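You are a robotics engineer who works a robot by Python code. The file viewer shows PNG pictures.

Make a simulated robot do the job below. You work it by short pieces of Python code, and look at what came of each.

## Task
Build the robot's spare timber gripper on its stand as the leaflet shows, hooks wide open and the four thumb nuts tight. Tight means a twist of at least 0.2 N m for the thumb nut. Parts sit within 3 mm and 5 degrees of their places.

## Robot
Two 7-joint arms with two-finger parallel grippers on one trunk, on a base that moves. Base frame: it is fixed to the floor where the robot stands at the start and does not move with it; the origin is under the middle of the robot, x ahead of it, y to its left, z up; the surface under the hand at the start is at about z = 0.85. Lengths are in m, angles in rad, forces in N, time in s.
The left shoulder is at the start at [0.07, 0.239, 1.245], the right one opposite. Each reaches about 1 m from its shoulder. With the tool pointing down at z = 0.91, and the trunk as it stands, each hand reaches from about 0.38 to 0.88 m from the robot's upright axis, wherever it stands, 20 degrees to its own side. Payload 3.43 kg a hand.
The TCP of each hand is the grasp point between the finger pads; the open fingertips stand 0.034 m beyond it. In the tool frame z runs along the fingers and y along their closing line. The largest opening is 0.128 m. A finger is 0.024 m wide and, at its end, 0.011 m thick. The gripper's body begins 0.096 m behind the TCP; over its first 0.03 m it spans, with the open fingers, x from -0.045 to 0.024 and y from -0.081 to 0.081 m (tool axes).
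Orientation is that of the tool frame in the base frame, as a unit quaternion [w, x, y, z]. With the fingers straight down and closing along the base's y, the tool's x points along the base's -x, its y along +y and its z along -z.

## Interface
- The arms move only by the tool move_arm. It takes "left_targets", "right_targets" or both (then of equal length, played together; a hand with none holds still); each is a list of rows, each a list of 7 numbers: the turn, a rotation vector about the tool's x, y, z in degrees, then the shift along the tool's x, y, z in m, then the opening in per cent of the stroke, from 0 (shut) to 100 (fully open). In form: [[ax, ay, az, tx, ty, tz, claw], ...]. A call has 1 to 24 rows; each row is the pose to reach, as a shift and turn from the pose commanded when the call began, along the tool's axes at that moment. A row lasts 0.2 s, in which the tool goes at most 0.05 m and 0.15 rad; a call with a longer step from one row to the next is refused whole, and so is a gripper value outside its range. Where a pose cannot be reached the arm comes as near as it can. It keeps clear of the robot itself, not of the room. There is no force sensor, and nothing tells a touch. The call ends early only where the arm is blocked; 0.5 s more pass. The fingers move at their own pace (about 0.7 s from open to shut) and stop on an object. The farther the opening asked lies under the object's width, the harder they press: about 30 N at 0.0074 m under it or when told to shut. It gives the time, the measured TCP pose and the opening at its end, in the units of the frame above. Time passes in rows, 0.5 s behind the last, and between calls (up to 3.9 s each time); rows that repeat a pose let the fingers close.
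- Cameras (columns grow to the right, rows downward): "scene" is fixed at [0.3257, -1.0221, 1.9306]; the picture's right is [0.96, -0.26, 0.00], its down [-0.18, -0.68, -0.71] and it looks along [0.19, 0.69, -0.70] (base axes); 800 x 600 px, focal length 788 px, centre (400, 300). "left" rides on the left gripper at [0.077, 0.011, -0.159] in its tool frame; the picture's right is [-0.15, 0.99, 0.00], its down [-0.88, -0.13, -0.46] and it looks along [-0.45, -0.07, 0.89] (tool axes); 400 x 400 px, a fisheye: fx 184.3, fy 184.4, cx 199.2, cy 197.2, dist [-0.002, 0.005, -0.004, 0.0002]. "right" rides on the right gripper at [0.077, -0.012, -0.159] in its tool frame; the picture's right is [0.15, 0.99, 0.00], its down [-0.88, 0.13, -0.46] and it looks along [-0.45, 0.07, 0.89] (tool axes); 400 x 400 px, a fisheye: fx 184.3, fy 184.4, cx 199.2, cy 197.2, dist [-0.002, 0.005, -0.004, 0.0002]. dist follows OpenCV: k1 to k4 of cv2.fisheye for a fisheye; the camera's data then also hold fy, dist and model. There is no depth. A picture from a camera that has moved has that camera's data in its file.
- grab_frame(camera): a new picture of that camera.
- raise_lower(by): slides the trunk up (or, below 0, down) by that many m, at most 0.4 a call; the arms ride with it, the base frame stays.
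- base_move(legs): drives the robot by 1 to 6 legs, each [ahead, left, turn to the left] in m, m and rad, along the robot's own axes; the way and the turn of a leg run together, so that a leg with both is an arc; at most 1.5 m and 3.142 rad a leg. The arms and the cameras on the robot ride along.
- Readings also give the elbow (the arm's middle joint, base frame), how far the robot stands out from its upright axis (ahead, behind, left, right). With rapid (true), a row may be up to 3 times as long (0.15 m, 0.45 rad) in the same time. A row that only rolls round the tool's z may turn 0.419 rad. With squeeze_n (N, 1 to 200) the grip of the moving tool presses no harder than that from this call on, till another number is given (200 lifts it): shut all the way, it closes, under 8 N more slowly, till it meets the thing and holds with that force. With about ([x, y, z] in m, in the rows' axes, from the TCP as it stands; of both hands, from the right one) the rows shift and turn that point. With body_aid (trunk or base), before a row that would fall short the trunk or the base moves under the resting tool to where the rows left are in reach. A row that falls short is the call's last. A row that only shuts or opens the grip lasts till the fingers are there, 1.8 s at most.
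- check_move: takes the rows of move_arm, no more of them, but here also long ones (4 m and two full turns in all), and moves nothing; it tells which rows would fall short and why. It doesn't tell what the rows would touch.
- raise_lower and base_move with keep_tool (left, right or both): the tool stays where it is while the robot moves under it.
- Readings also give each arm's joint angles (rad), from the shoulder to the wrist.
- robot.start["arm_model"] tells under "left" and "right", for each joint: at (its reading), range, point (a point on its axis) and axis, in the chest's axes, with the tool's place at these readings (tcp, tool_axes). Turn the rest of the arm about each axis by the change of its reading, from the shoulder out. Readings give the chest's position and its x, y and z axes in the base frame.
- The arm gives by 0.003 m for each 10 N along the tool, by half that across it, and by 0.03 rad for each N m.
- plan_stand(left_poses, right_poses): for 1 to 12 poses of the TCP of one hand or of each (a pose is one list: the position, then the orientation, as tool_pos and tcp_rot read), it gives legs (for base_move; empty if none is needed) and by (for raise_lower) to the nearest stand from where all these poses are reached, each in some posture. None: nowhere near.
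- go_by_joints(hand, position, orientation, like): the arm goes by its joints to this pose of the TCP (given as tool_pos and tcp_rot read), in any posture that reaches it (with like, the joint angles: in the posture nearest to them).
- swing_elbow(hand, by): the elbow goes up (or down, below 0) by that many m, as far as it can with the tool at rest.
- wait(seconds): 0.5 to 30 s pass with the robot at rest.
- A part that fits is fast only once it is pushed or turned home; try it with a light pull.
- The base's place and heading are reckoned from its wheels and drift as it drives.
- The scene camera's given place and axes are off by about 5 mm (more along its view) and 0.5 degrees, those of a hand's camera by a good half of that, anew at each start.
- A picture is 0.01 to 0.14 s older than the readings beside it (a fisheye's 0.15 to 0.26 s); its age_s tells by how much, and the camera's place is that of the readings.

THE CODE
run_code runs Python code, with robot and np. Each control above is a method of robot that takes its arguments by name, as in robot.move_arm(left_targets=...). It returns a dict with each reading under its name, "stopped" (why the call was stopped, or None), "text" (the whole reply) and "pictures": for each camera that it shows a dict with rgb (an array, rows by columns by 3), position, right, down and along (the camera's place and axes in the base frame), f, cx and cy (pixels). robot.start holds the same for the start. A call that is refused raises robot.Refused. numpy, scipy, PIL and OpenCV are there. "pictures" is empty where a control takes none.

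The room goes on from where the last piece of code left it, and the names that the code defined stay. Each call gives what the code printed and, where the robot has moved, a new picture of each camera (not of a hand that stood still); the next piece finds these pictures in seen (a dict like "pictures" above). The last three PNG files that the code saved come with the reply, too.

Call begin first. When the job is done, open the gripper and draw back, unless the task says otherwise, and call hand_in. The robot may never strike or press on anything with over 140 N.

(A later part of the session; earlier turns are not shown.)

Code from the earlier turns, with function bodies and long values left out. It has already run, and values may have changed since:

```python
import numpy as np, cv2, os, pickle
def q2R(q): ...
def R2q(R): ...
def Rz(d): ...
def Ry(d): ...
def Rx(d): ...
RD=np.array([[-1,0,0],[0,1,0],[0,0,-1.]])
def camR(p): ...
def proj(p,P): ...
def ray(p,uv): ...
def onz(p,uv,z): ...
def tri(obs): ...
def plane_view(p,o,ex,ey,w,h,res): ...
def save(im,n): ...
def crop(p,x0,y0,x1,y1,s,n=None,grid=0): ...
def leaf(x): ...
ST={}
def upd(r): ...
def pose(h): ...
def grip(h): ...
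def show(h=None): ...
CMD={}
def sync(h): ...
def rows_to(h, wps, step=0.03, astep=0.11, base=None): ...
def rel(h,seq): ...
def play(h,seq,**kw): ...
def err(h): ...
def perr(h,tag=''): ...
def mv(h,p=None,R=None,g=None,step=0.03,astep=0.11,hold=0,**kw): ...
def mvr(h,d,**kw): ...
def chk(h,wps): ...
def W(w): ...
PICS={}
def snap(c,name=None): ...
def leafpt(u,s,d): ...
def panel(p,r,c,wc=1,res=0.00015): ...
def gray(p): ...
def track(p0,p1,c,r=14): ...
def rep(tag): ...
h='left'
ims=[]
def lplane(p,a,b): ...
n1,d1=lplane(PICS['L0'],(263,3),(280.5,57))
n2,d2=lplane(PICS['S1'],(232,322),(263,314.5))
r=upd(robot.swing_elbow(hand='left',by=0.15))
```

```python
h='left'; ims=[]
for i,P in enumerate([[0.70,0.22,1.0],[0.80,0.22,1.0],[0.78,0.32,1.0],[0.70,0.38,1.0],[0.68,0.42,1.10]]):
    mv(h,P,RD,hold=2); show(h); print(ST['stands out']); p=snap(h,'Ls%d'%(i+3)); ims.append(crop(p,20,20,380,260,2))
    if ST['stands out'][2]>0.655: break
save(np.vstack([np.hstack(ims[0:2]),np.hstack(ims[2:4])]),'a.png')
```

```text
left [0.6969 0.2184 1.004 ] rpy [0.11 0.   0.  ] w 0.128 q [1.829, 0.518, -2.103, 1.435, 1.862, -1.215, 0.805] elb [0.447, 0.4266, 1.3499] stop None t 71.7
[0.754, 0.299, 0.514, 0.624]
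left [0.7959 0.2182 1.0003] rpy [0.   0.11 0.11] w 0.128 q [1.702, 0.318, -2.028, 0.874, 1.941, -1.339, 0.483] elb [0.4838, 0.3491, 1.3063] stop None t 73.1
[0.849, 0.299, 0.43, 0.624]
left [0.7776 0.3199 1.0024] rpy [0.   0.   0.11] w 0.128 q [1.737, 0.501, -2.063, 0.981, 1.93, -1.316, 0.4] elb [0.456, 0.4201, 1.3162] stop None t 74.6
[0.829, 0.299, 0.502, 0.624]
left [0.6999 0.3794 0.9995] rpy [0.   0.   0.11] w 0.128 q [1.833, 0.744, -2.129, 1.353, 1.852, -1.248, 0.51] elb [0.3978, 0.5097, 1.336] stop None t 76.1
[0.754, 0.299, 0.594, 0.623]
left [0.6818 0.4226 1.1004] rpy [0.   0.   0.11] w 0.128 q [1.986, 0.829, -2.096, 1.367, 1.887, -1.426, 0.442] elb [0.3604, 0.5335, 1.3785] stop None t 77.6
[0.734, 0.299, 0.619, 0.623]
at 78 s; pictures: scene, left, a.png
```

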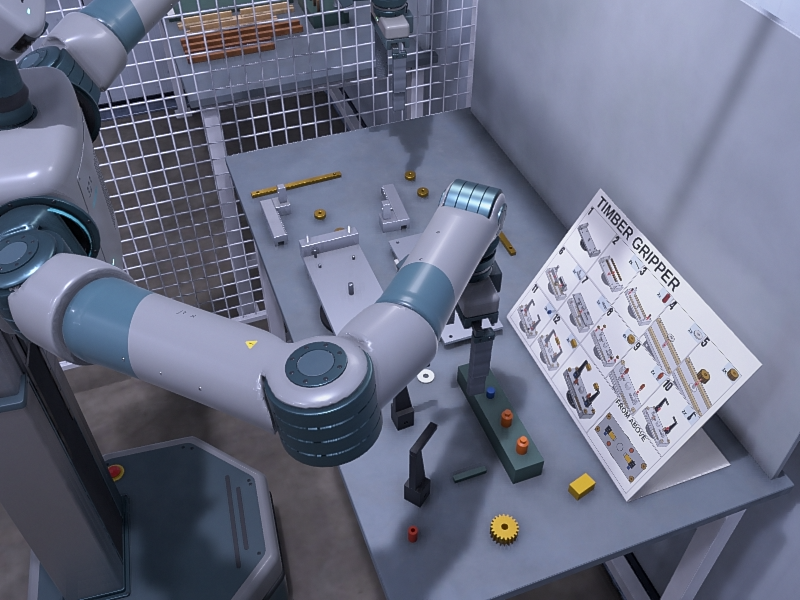

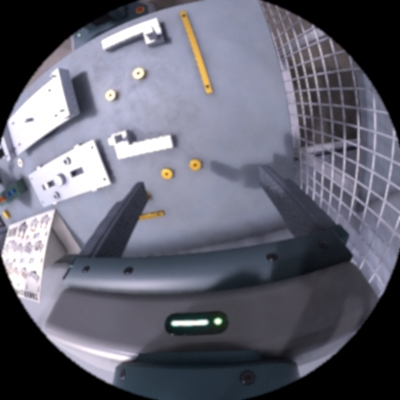

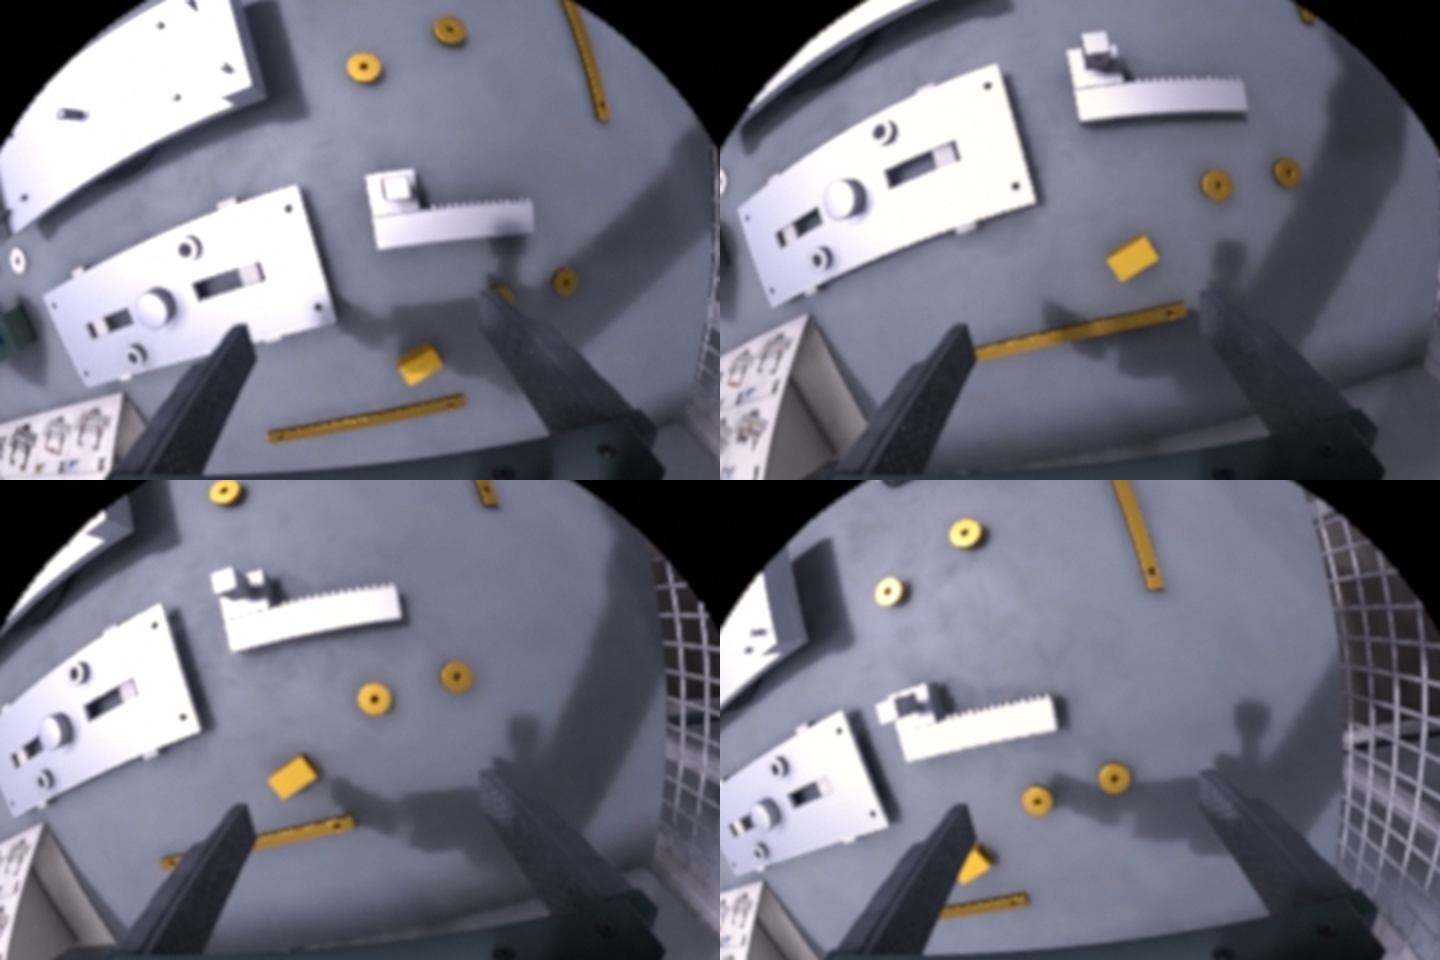

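```python
h='right'; ims=[]
views=[([0.58,-0.42,1.04],0),([0.70,-0.42,1.0],0),([0.68,-0.22,1.0],0),([0.56,-0.18,1.04],0),([0.56,-0.04,1.02],0),([0.55,0.05,1.02],0),([0.54,0.14,1.02],0),([0.68,0.04,1.02],0)]
print(chk(h,[(P,Rz(a)@RD) for P,a in views]))
for i,(P,a) in enumerate(views):
    mv(h,P,Rz(a)@RD,hold=2); show(h); p=snap(h,'Rs%d'%i); ims.append(crop(p,20,20,380,260,2))
save(np.vstack([np.hstack(ims[0:2]),np.hstack(ims[2:4])]),'a.png')
save(np.vstack([np.hstack(ims[4:6]),np.hstack(ims[6:8])]),'b.png')
```

```text
every row is in reach
right [ 0.5801 -0.4169  1.0392] rpy [0.23 0.11 0.11] w 0.128 q [1.744, 1.089, -1.777, 1.785, -1.503, 1.499, -2.457] elb [0.2907, -0.6043, 1.3004] stop None t 79.2
right [ 0.6989 -0.4192  1.0007] rpy [0.23 0.11 0.11] w 0.128 q [1.627, 0.843, -1.749, 1.307, -1.497, 1.445, -2.686] elb [0.3794, -0.5376, 1.2803] stop None t 81.1
right [ 0.6767 -0.2195  1.0005] rpy [0.11 0.11 0.11] w 0.128 q [1.613, 0.62, -1.712, 1.524, -1.531, 1.452, -2.243] elb [0.4386, -0.4622, 1.2794] stop None t 83.8
right [ 0.5601 -0.1778  1.0424] rpy [0.11 0.11 0.  ] w 0.128 q [1.719, 0.689, -1.738, 1.955, -1.494, 1.457, -1.892] elb [0.4191, -0.4862, 1.313] stop None t 85.4
right [ 0.5589 -0.0399  1.0197] rpy [0.11 0.11 0.  ] w 0.128 q [1.674, 0.377, -1.745, 1.831, -1.515, 1.412, -1.7] elb [0.4767, -0.3657, 1.3098] stop None t 87.0
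right [0.548  0.0522 1.0232] rpy [0.11 0.11 0.11] w 0.128 q [1.662, 0.176, -1.716, 1.717, -1.503, 1.428, -1.613] elb [0.4968, -0.2822, 1.3095] stop None t 88.5
right [0.5394 0.1426 1.024 ] rpy [0.11 0.11 0.11] w 0.128 q [1.662, -0.033, -1.71, 1.534, -1.477, 1.429, -1.588] elb [0.495, -0.1931, 1.3057] stop None t 90.0
right [0.6775 0.0422 1.022 ] rpy [0.11 0.11 0.11] w 0.128 q [1.63, 0.096, -1.709, 1.23, -1.471, 1.463, -2.019] elb [0.5007, -0.2519, 1.2923] stop None t 92.2
at 92 s; pictures: scene, right, a.png, b.png
```

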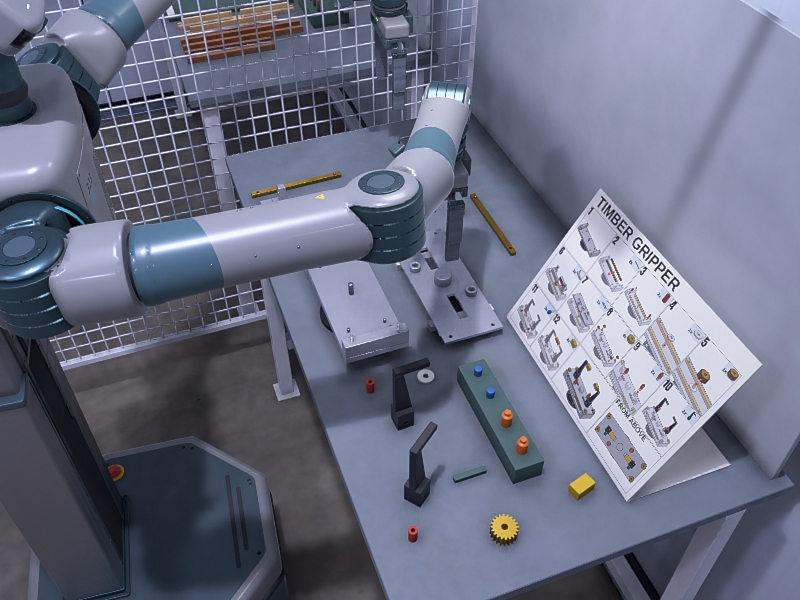

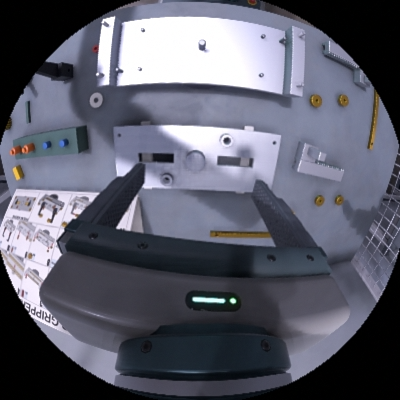

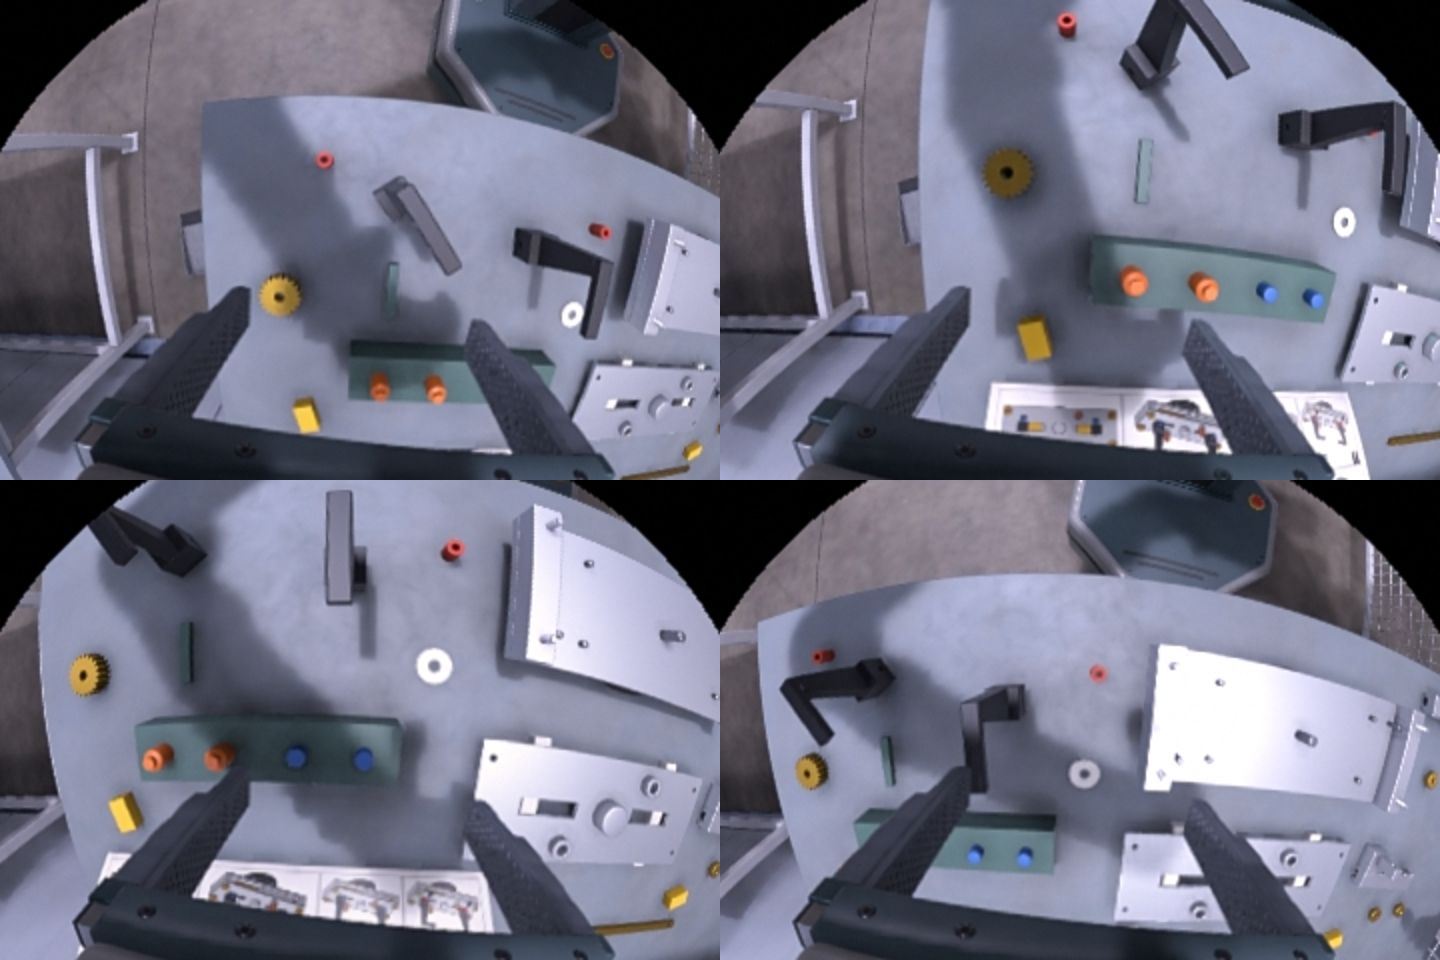

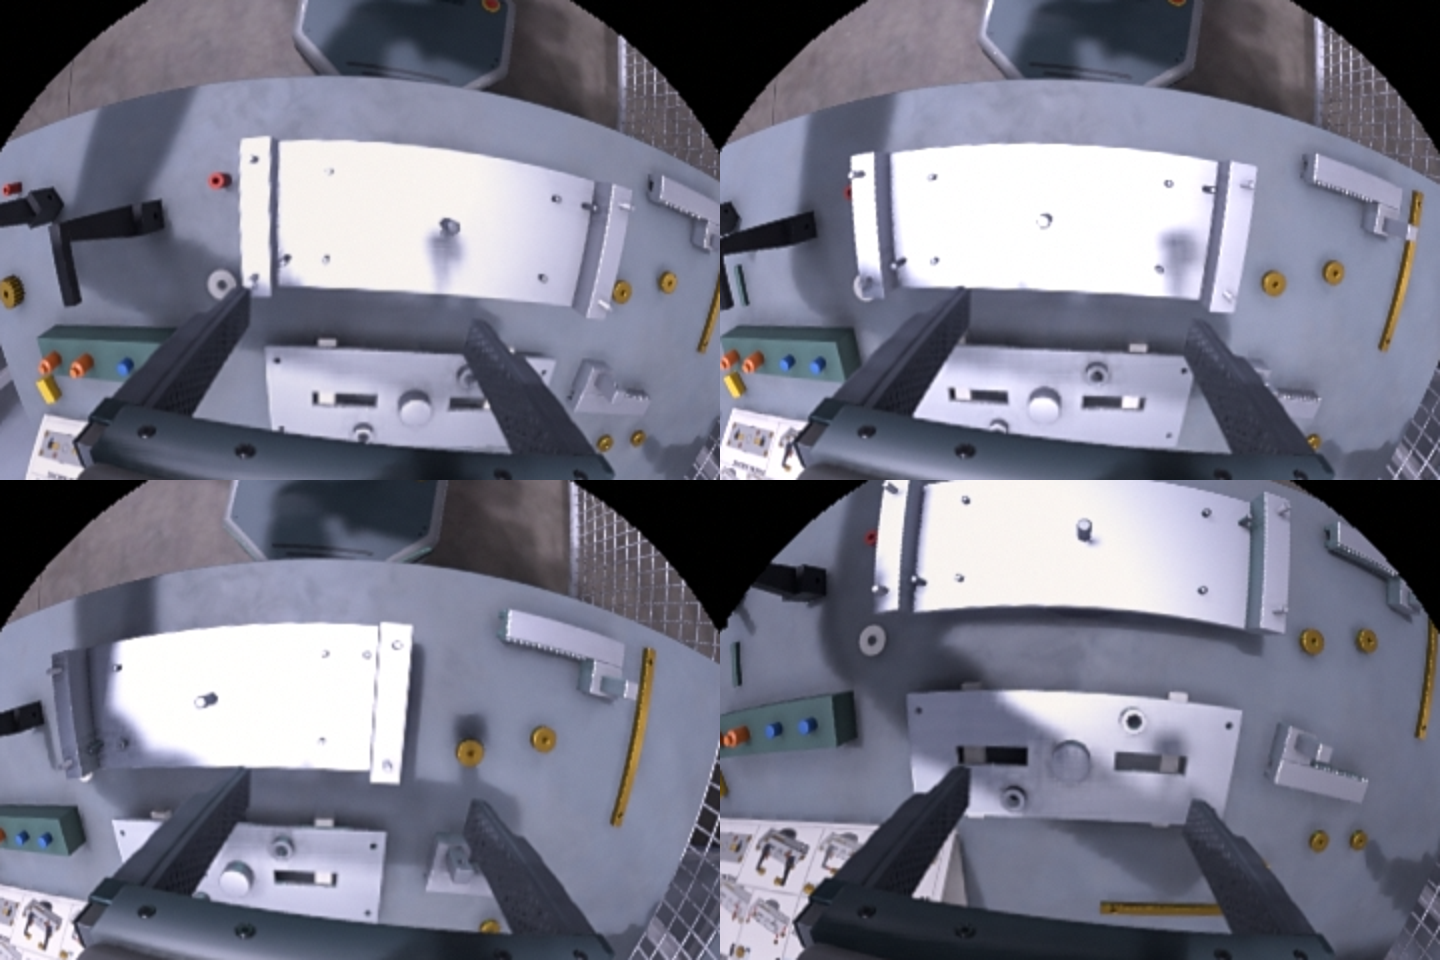

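```python
import multiprocessing; print(multiprocessing.cpu_count())
crop(PICS['Rs7'],85,5,325,205,6,'a.png',10)
crop(PICS['Rs4'],115,75,355,195,6,'b.png',10)
crop(PICS['S1'],290,215,420,375,8,'c.png',10)
```

```text
2
at 92 s; pictures: a.png, b.png, c.png
```

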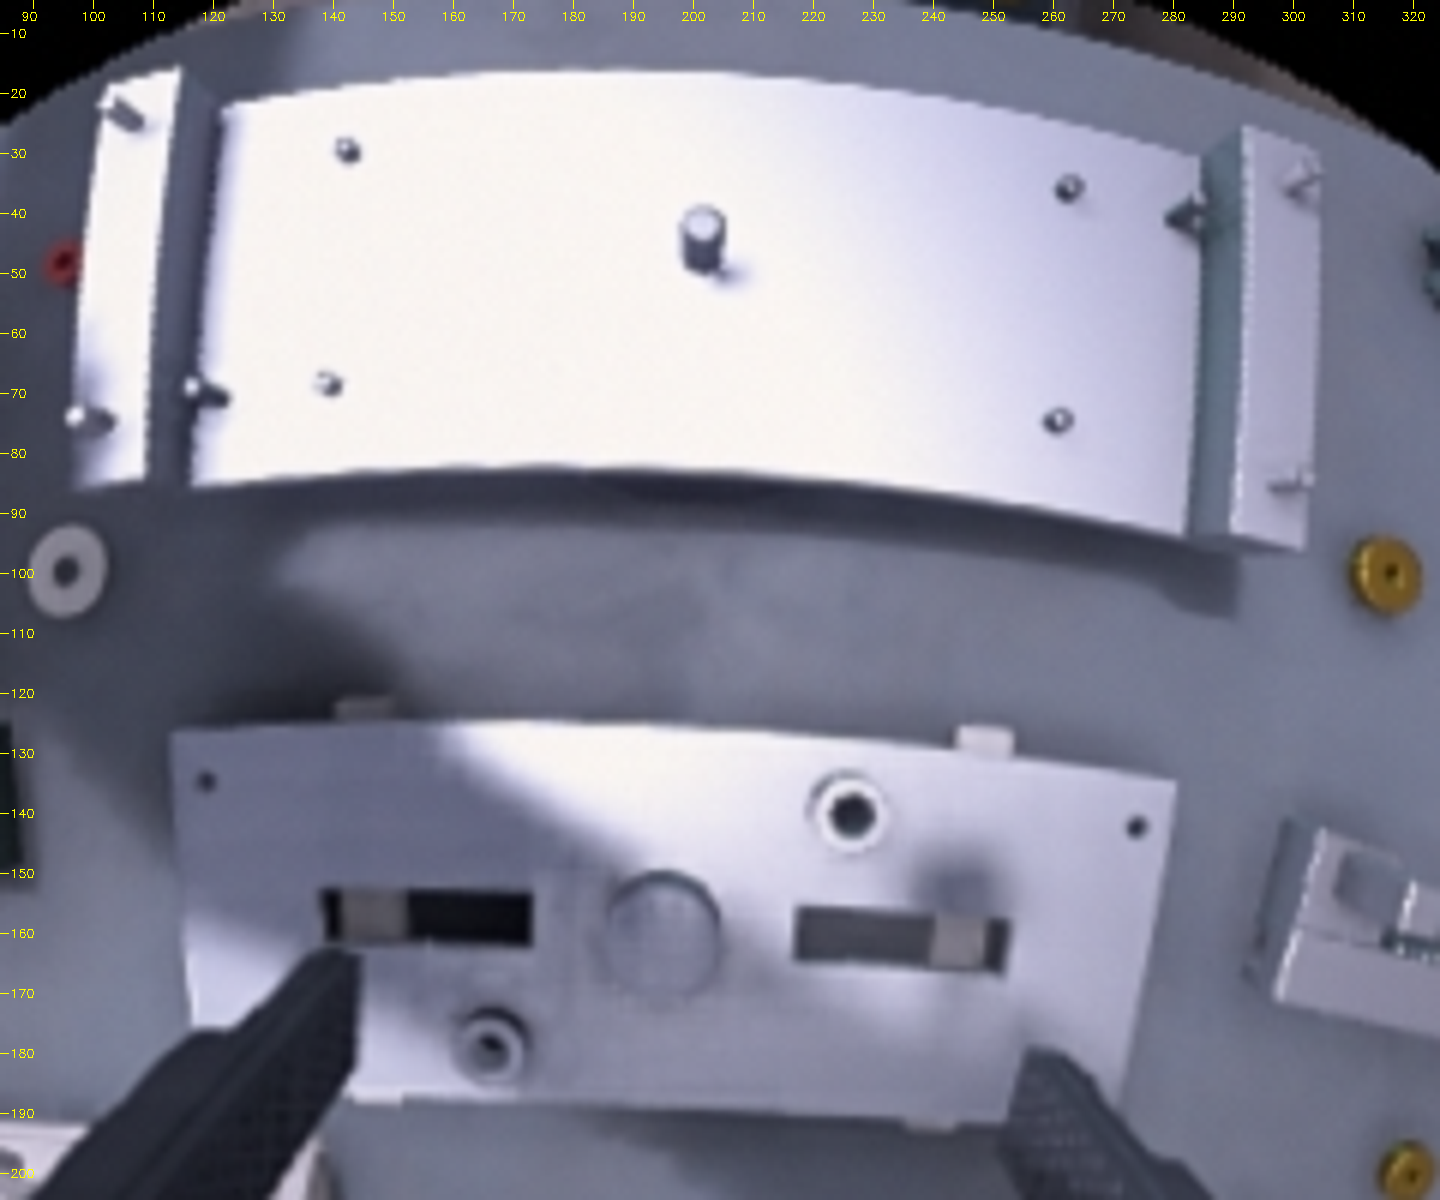

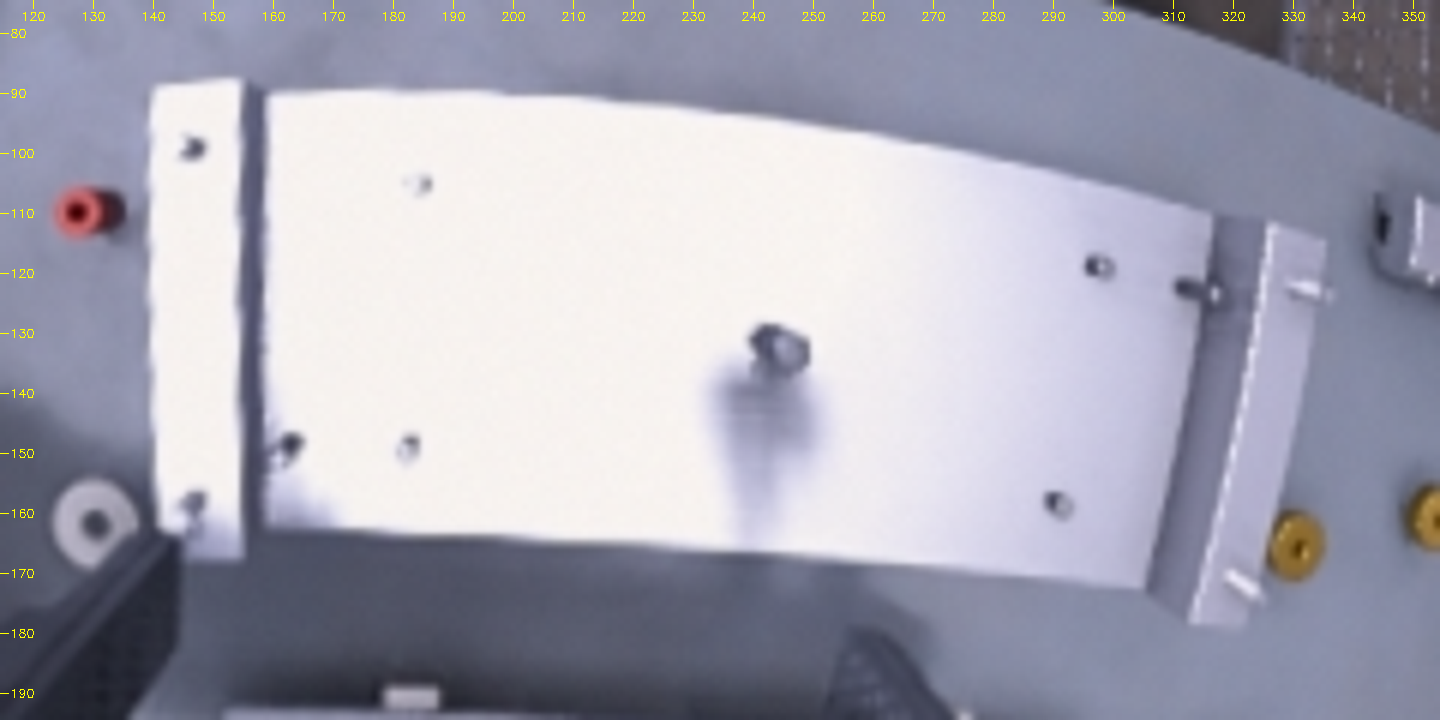

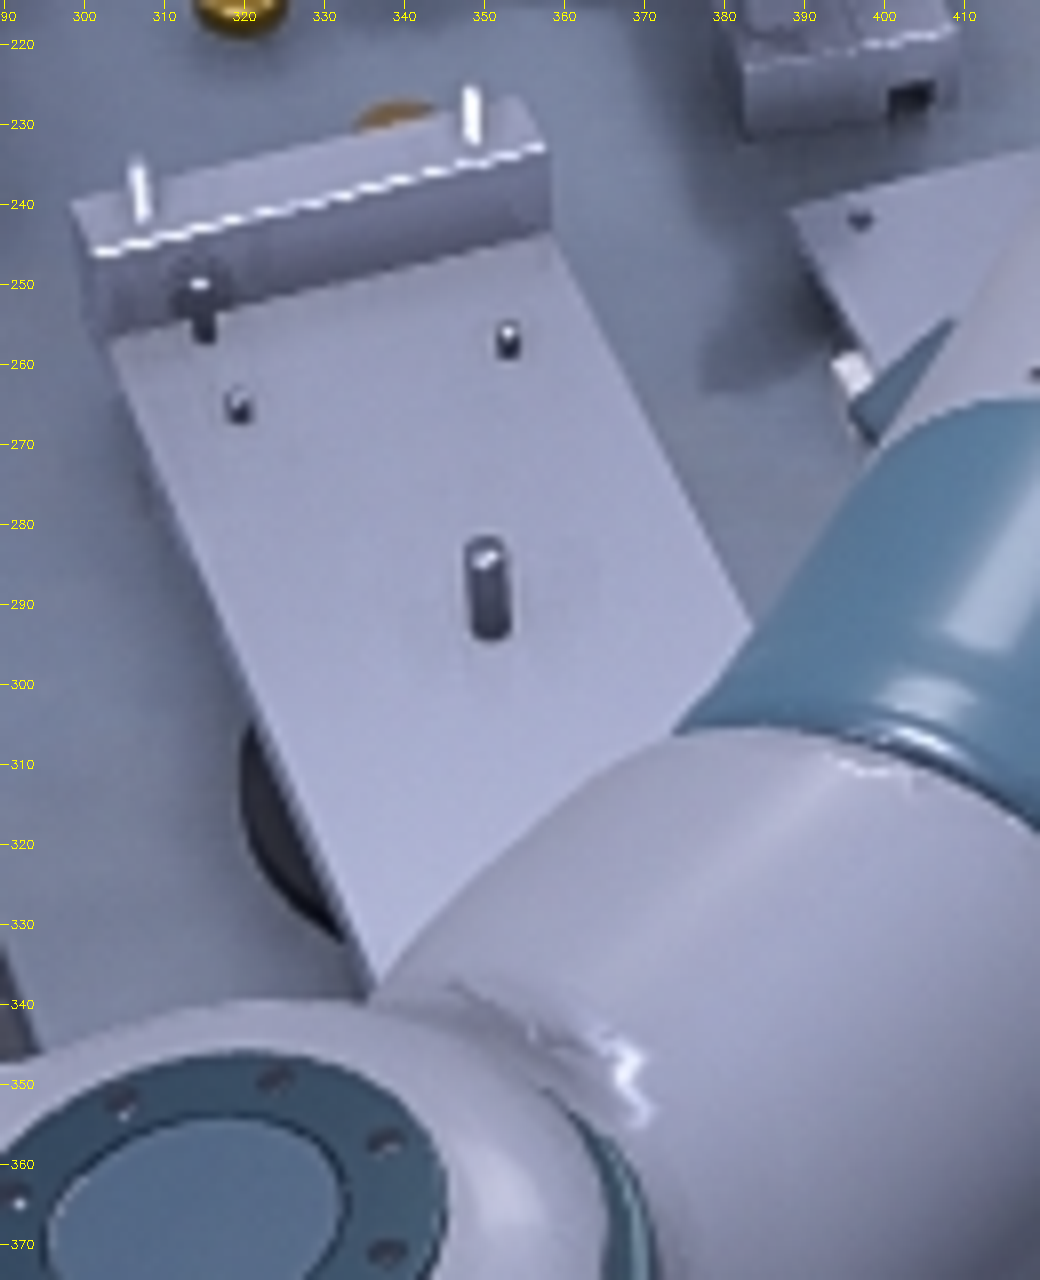

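```python
def cp(x0,y0,s): return lambda X,Y:(x0+X/s-0.5,y0+Y/s-0.5)
A=cp(85,5,6); B=cp(115,75,6); pa=PICS['Rs7']; pb=PICS['Rs4']
pts=dict(washer=((66,570),(96,523)),nut=((1390,572),(1299,548)),axtop=((703,222),(789,354)),
 pinNR=((347,150),(420,184)),pinFR=((328,383),(408,447)),pinNL=((1069,188),(1098,266)),pinFL=((1057,420),(1057,504)),
 bufRtop=((192,387),(274,458)),bufRbot=((222,397),(294,441)),bufLtop=((1197,211),(1215,292)),bufLbot=((1174,218),(1183,287)),
 plNR=((222,108),(267,96)),plFR=((190,487),(266,527)),plNL=((1200,156),(1213,212)),plFL=((1185,537),(1146,589)),
 bRin_N=((180,66),(243,78)),bRin_F=((146,479),(245,560)),bRout_N=((106,87),(152,87)),bLin_N=((1243,125),(1268,222)),bLout_N=((1320,150),(1327,240)),bLin_F=((1231,533),(1190,623)),bLout_F=((1305,551),(1243,628)),
 stFRtop=((75,416),(193,530)),stFRbot=((107,421),(196,500)),stNLtop=((1316,177),(1326,294)),red=((63,262),(77,212)))
for k,(a,b) in pts.items():
    X,e=tri([(pa,A(*a)),(pb,B(*b))]); print(k,X,e)
```

```text
washer [ 0.5928 -0.1698  0.8466] [[0.3, -0.2], [-0.3, 0.2]]
nut [0.5263 0.249  0.8553] [[-0.2, 0.0], [0.2, -0.0]]
axtop [0.5023 0.0197 0.9213] [[-0.6, 0.3], [0.6, -0.2]]
pinNR [ 0.4774 -0.0729  0.902 ] [[-0.0, 0.0], [0.0, -0.0]]
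pinFR [ 0.5447 -0.0674  0.899 ] [[0.0, -0.0], [-0.0, 0.0]]
pinNL [0.4589 0.1081 0.8977] [[-0.5, 0.2], [0.5, -0.1]]
pinFL [0.5278 0.1142 0.8976] [[-0.4, 0.1], [0.4, -0.1]]
bufRtop [ 0.548  -0.0989  0.9136] [[-0.3, 0.1], [0.3, -0.1]]
bufRbot [ 0.5474 -0.0975  0.8962] [[0.0, -0.0], [-0.0, 0.0]]
bufLtop [0.4556 0.1419 0.906 ] [[0.2, -0.1], [-0.2, 0.0]]
bufLbot [0.4561 0.1386 0.8959] [[-0.4, 0.1], [0.4, -0.1]]
plNR [ 0.4583 -0.1137  0.8979] [[-0.2, 0.1], [0.2, -0.1]]
plFR [ 0.5723 -0.1035  0.8958] [[0.2, -0.1], [-0.2, 0.1]]
plNL [0.4311 0.1446 0.8942] [[-0.5, 0.2], [0.5, -0.1]]
plFL [0.5476 0.1571 0.8928] [[-0.1, 0.0], [0.1, -0.0]]
bRin_N [ 0.4571 -0.1138  0.9263] [[0.1, -0.0], [-0.1, 0.0]]
bRin_F [ 0.5728 -0.1032  0.9229] [[0.2, -0.1], [-0.2, 0.1]]
bRout_N [ 0.46   -0.1347  0.9261] [[-0.1, 0.0], [0.1, -0.0]]
bLin_N [0.4324 0.1443 0.9222] [[-0.6, 0.2], [0.5, -0.1]]
bLout_N [0.4296 0.1665 0.9225] [[-0.6, 0.2], [0.6, -0.1]]
bLin_F [0.5479 0.1571 0.9199] [[-0.2, 0.1], [0.2, -0.0]]
bLout_F [0.5456 0.1787 0.9195] [[-0.5, 0.1], [0.4, -0.1]]
stFRtop [ 0.5591 -0.1112  0.9465] [[0.5, -0.3], [-0.5, 0.3]]
stFRbot [ 0.5577 -0.1154  0.9254] [[-0.1, 0.1], [0.1, -0.1]]
stNLtop [0.4462 0.1603 0.934 ] [[-0.4, 0.1], [0.4, -0.1]]
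red [ 0.492  -0.1726  0.8689] [[0.1, -0.1], [-0.1, 0.1]]
at 92 s; pictures: none, as the robot has not moved
```

```python
lib4=r'''
def snap(c,name=None):
    r=robot.grab_frame(camera=c); p=r['pictures'][c]
    if c!='scene': p['tool']=pose(c); p['w']=grip(c); p['q']=ST[c+'_joint angles']; p['cmd']=(CMD[c][0].copy(),CMD[c][1].copy())
    p['cam']=c; p['name']=name
    if name: PICS[name]=p
    return p
def cp(x0,y0,s): return lambda X,Y:(x0+X/s-0.5,y0+Y/s-0.5)
def ori(yaw,tilt=0,roll=0):
    # tilt>0: fingers lean away from the camera side (camera gets lower)
    return Rz(yaw)@Ry(-tilt)@Rx(roll)@RD
def tile(ims,n=2):
    H=max(i.shape[0] for i in ims); Wd=max(i.shape[1] for i in ims)
    ims=[np.pad(i,((0,H-i.shape[0]+2),(0,Wd-i.shape[1]+2),(0,0))) for i in ims]
    while len(ims)%n: ims.append(np.zeros_like(ims[0]))
    return np.vstack([np.hstack(ims[i:i+n]) for i in range(0,len(ims),n)])
'''
open('lib4.py','w').write(lib4); exec(lib4)
h='right'
views=[([0.48,0.02,1.0],ori(5)),([0.53,0.02,0.99],ori(5,25)),([0.52,-0.04,1.0],ori(50,10)),([0.50,0.08,1.0],ori(-45,10)),([0.50,0.08,1.0],ori(-85,15)),([0.52,-0.06,1.0],ori(-85)),([0.53,-0.04,1.0],ori(-135,10)),([0.54,0.02,1.0],ori(-175,10)),([0.52,0.10,1.0],ori(-175)),([0.53,-0.02,1.0],ori(-230,10))]
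print(chk(h,views))
```

```text
right hand would fall short: row 10 (row 10: joint 7 at its end (1 is at the shoulder); short by 0.021 m and 0.908 rad; another posture of the arm reaches the last pose; with body_aid the robot looks for a place from which the rows are in reach)
at 92 s; pictures: scene
```

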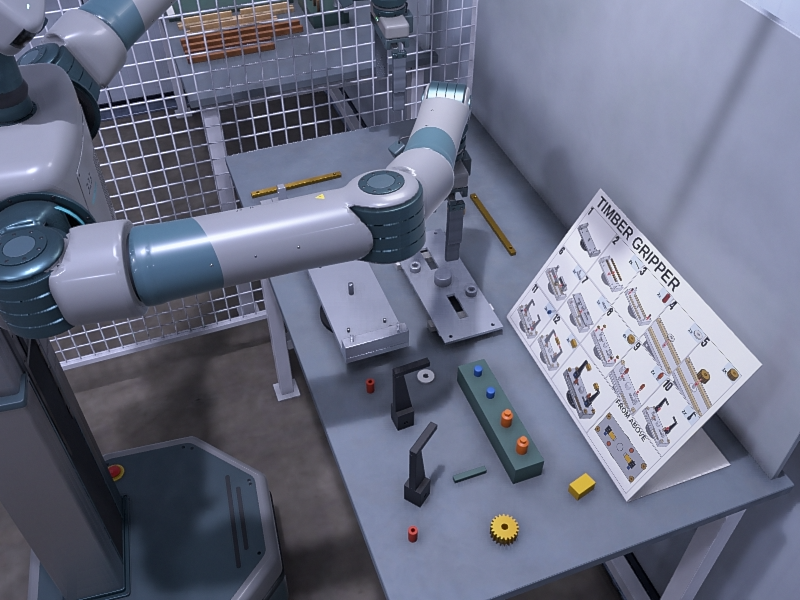

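```python
ims=[]
for i,(P,R) in enumerate(views[:9]):
    if not mv(h,P,R,hold=4): break
    perr(h); print(ST['right_joint angles']); p=snap(h,'C%d'%i); ims.append(crop(p,60,30,340,240,2))
save(tile(ims,3),'a.png')
```

```text
right pos [0.479  0.0222 1.0018] dev mm [-1.   2.2  1.8] deg [ 0.24 -0.22 -0.07] w 0.128
[1.637, 0.246, -1.745, 1.981, -1.585, 1.396, -1.497]
 right pos [0.5279 0.0226 0.9905] dev mm [-2.1  2.6  0.5] deg [ 0.09 -0.2  -0.05] w 0.128
[1.662, 0.223, -1.874, 2.122, -2.08, 1.41, -1.234]
 right pos [ 0.5188 -0.0394  1.0027] dev mm [-1.2  0.6  2.7] deg [ 0.32 -0.1   0.  ] w 0.128
[1.763, 0.442, -1.911, 2.08, -1.676, 1.131, -2.361]
 right pos [0.4989 0.0824 1.0041] dev mm [-1.1  2.4  4.1] deg [-0.03  0.22  0.4 ] w 0.128
[1.737, 0.014, -1.84, 1.813, -1.571, 1.419, -0.576]
 right pos [0.4976 0.0821 1.0018] dev mm [-2.4  2.1  1.8] deg [-0.12 -0.   -0.01] w 0.128
[1.735, -0.059, -1.859, 1.669, -1.431, 1.525, 0.024]
 right pos [ 0.5167 -0.0578  1.0034] dev mm [-3.3  2.2  3.4] deg [ 0.08 -0.08  0.27] w 0.128
[1.702, 0.421, -1.834, 1.986, -1.548, 1.33, -0.115]
 right pos [ 0.5293 -0.0379  1.0018] dev mm [-0.7  2.1  1.8] deg [-0.   -0.2  -0.04] w 0.128
[1.716, 0.286, -1.866, 1.789, -1.382, 1.428, 0.665]
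 right pos [0.5368 0.0196 1.0006] dev mm [-3.2 -0.4  0.6] deg [-0.14  0.22  0.07] w 0.128
[1.719, 0.201, -1.868, 1.66, -1.271, 1.339, 1.288]
 right pos [0.5192 0.1007 1.0006] dev mm [-0.8  0.7  0.6] deg [ 0.12 -0.22  0.04] w 0.128
[1.763, 0.038, -1.887, 1.705, -1.421, 1.241, 1.525]
at 114 s; pictures: scene, right, a.png
```

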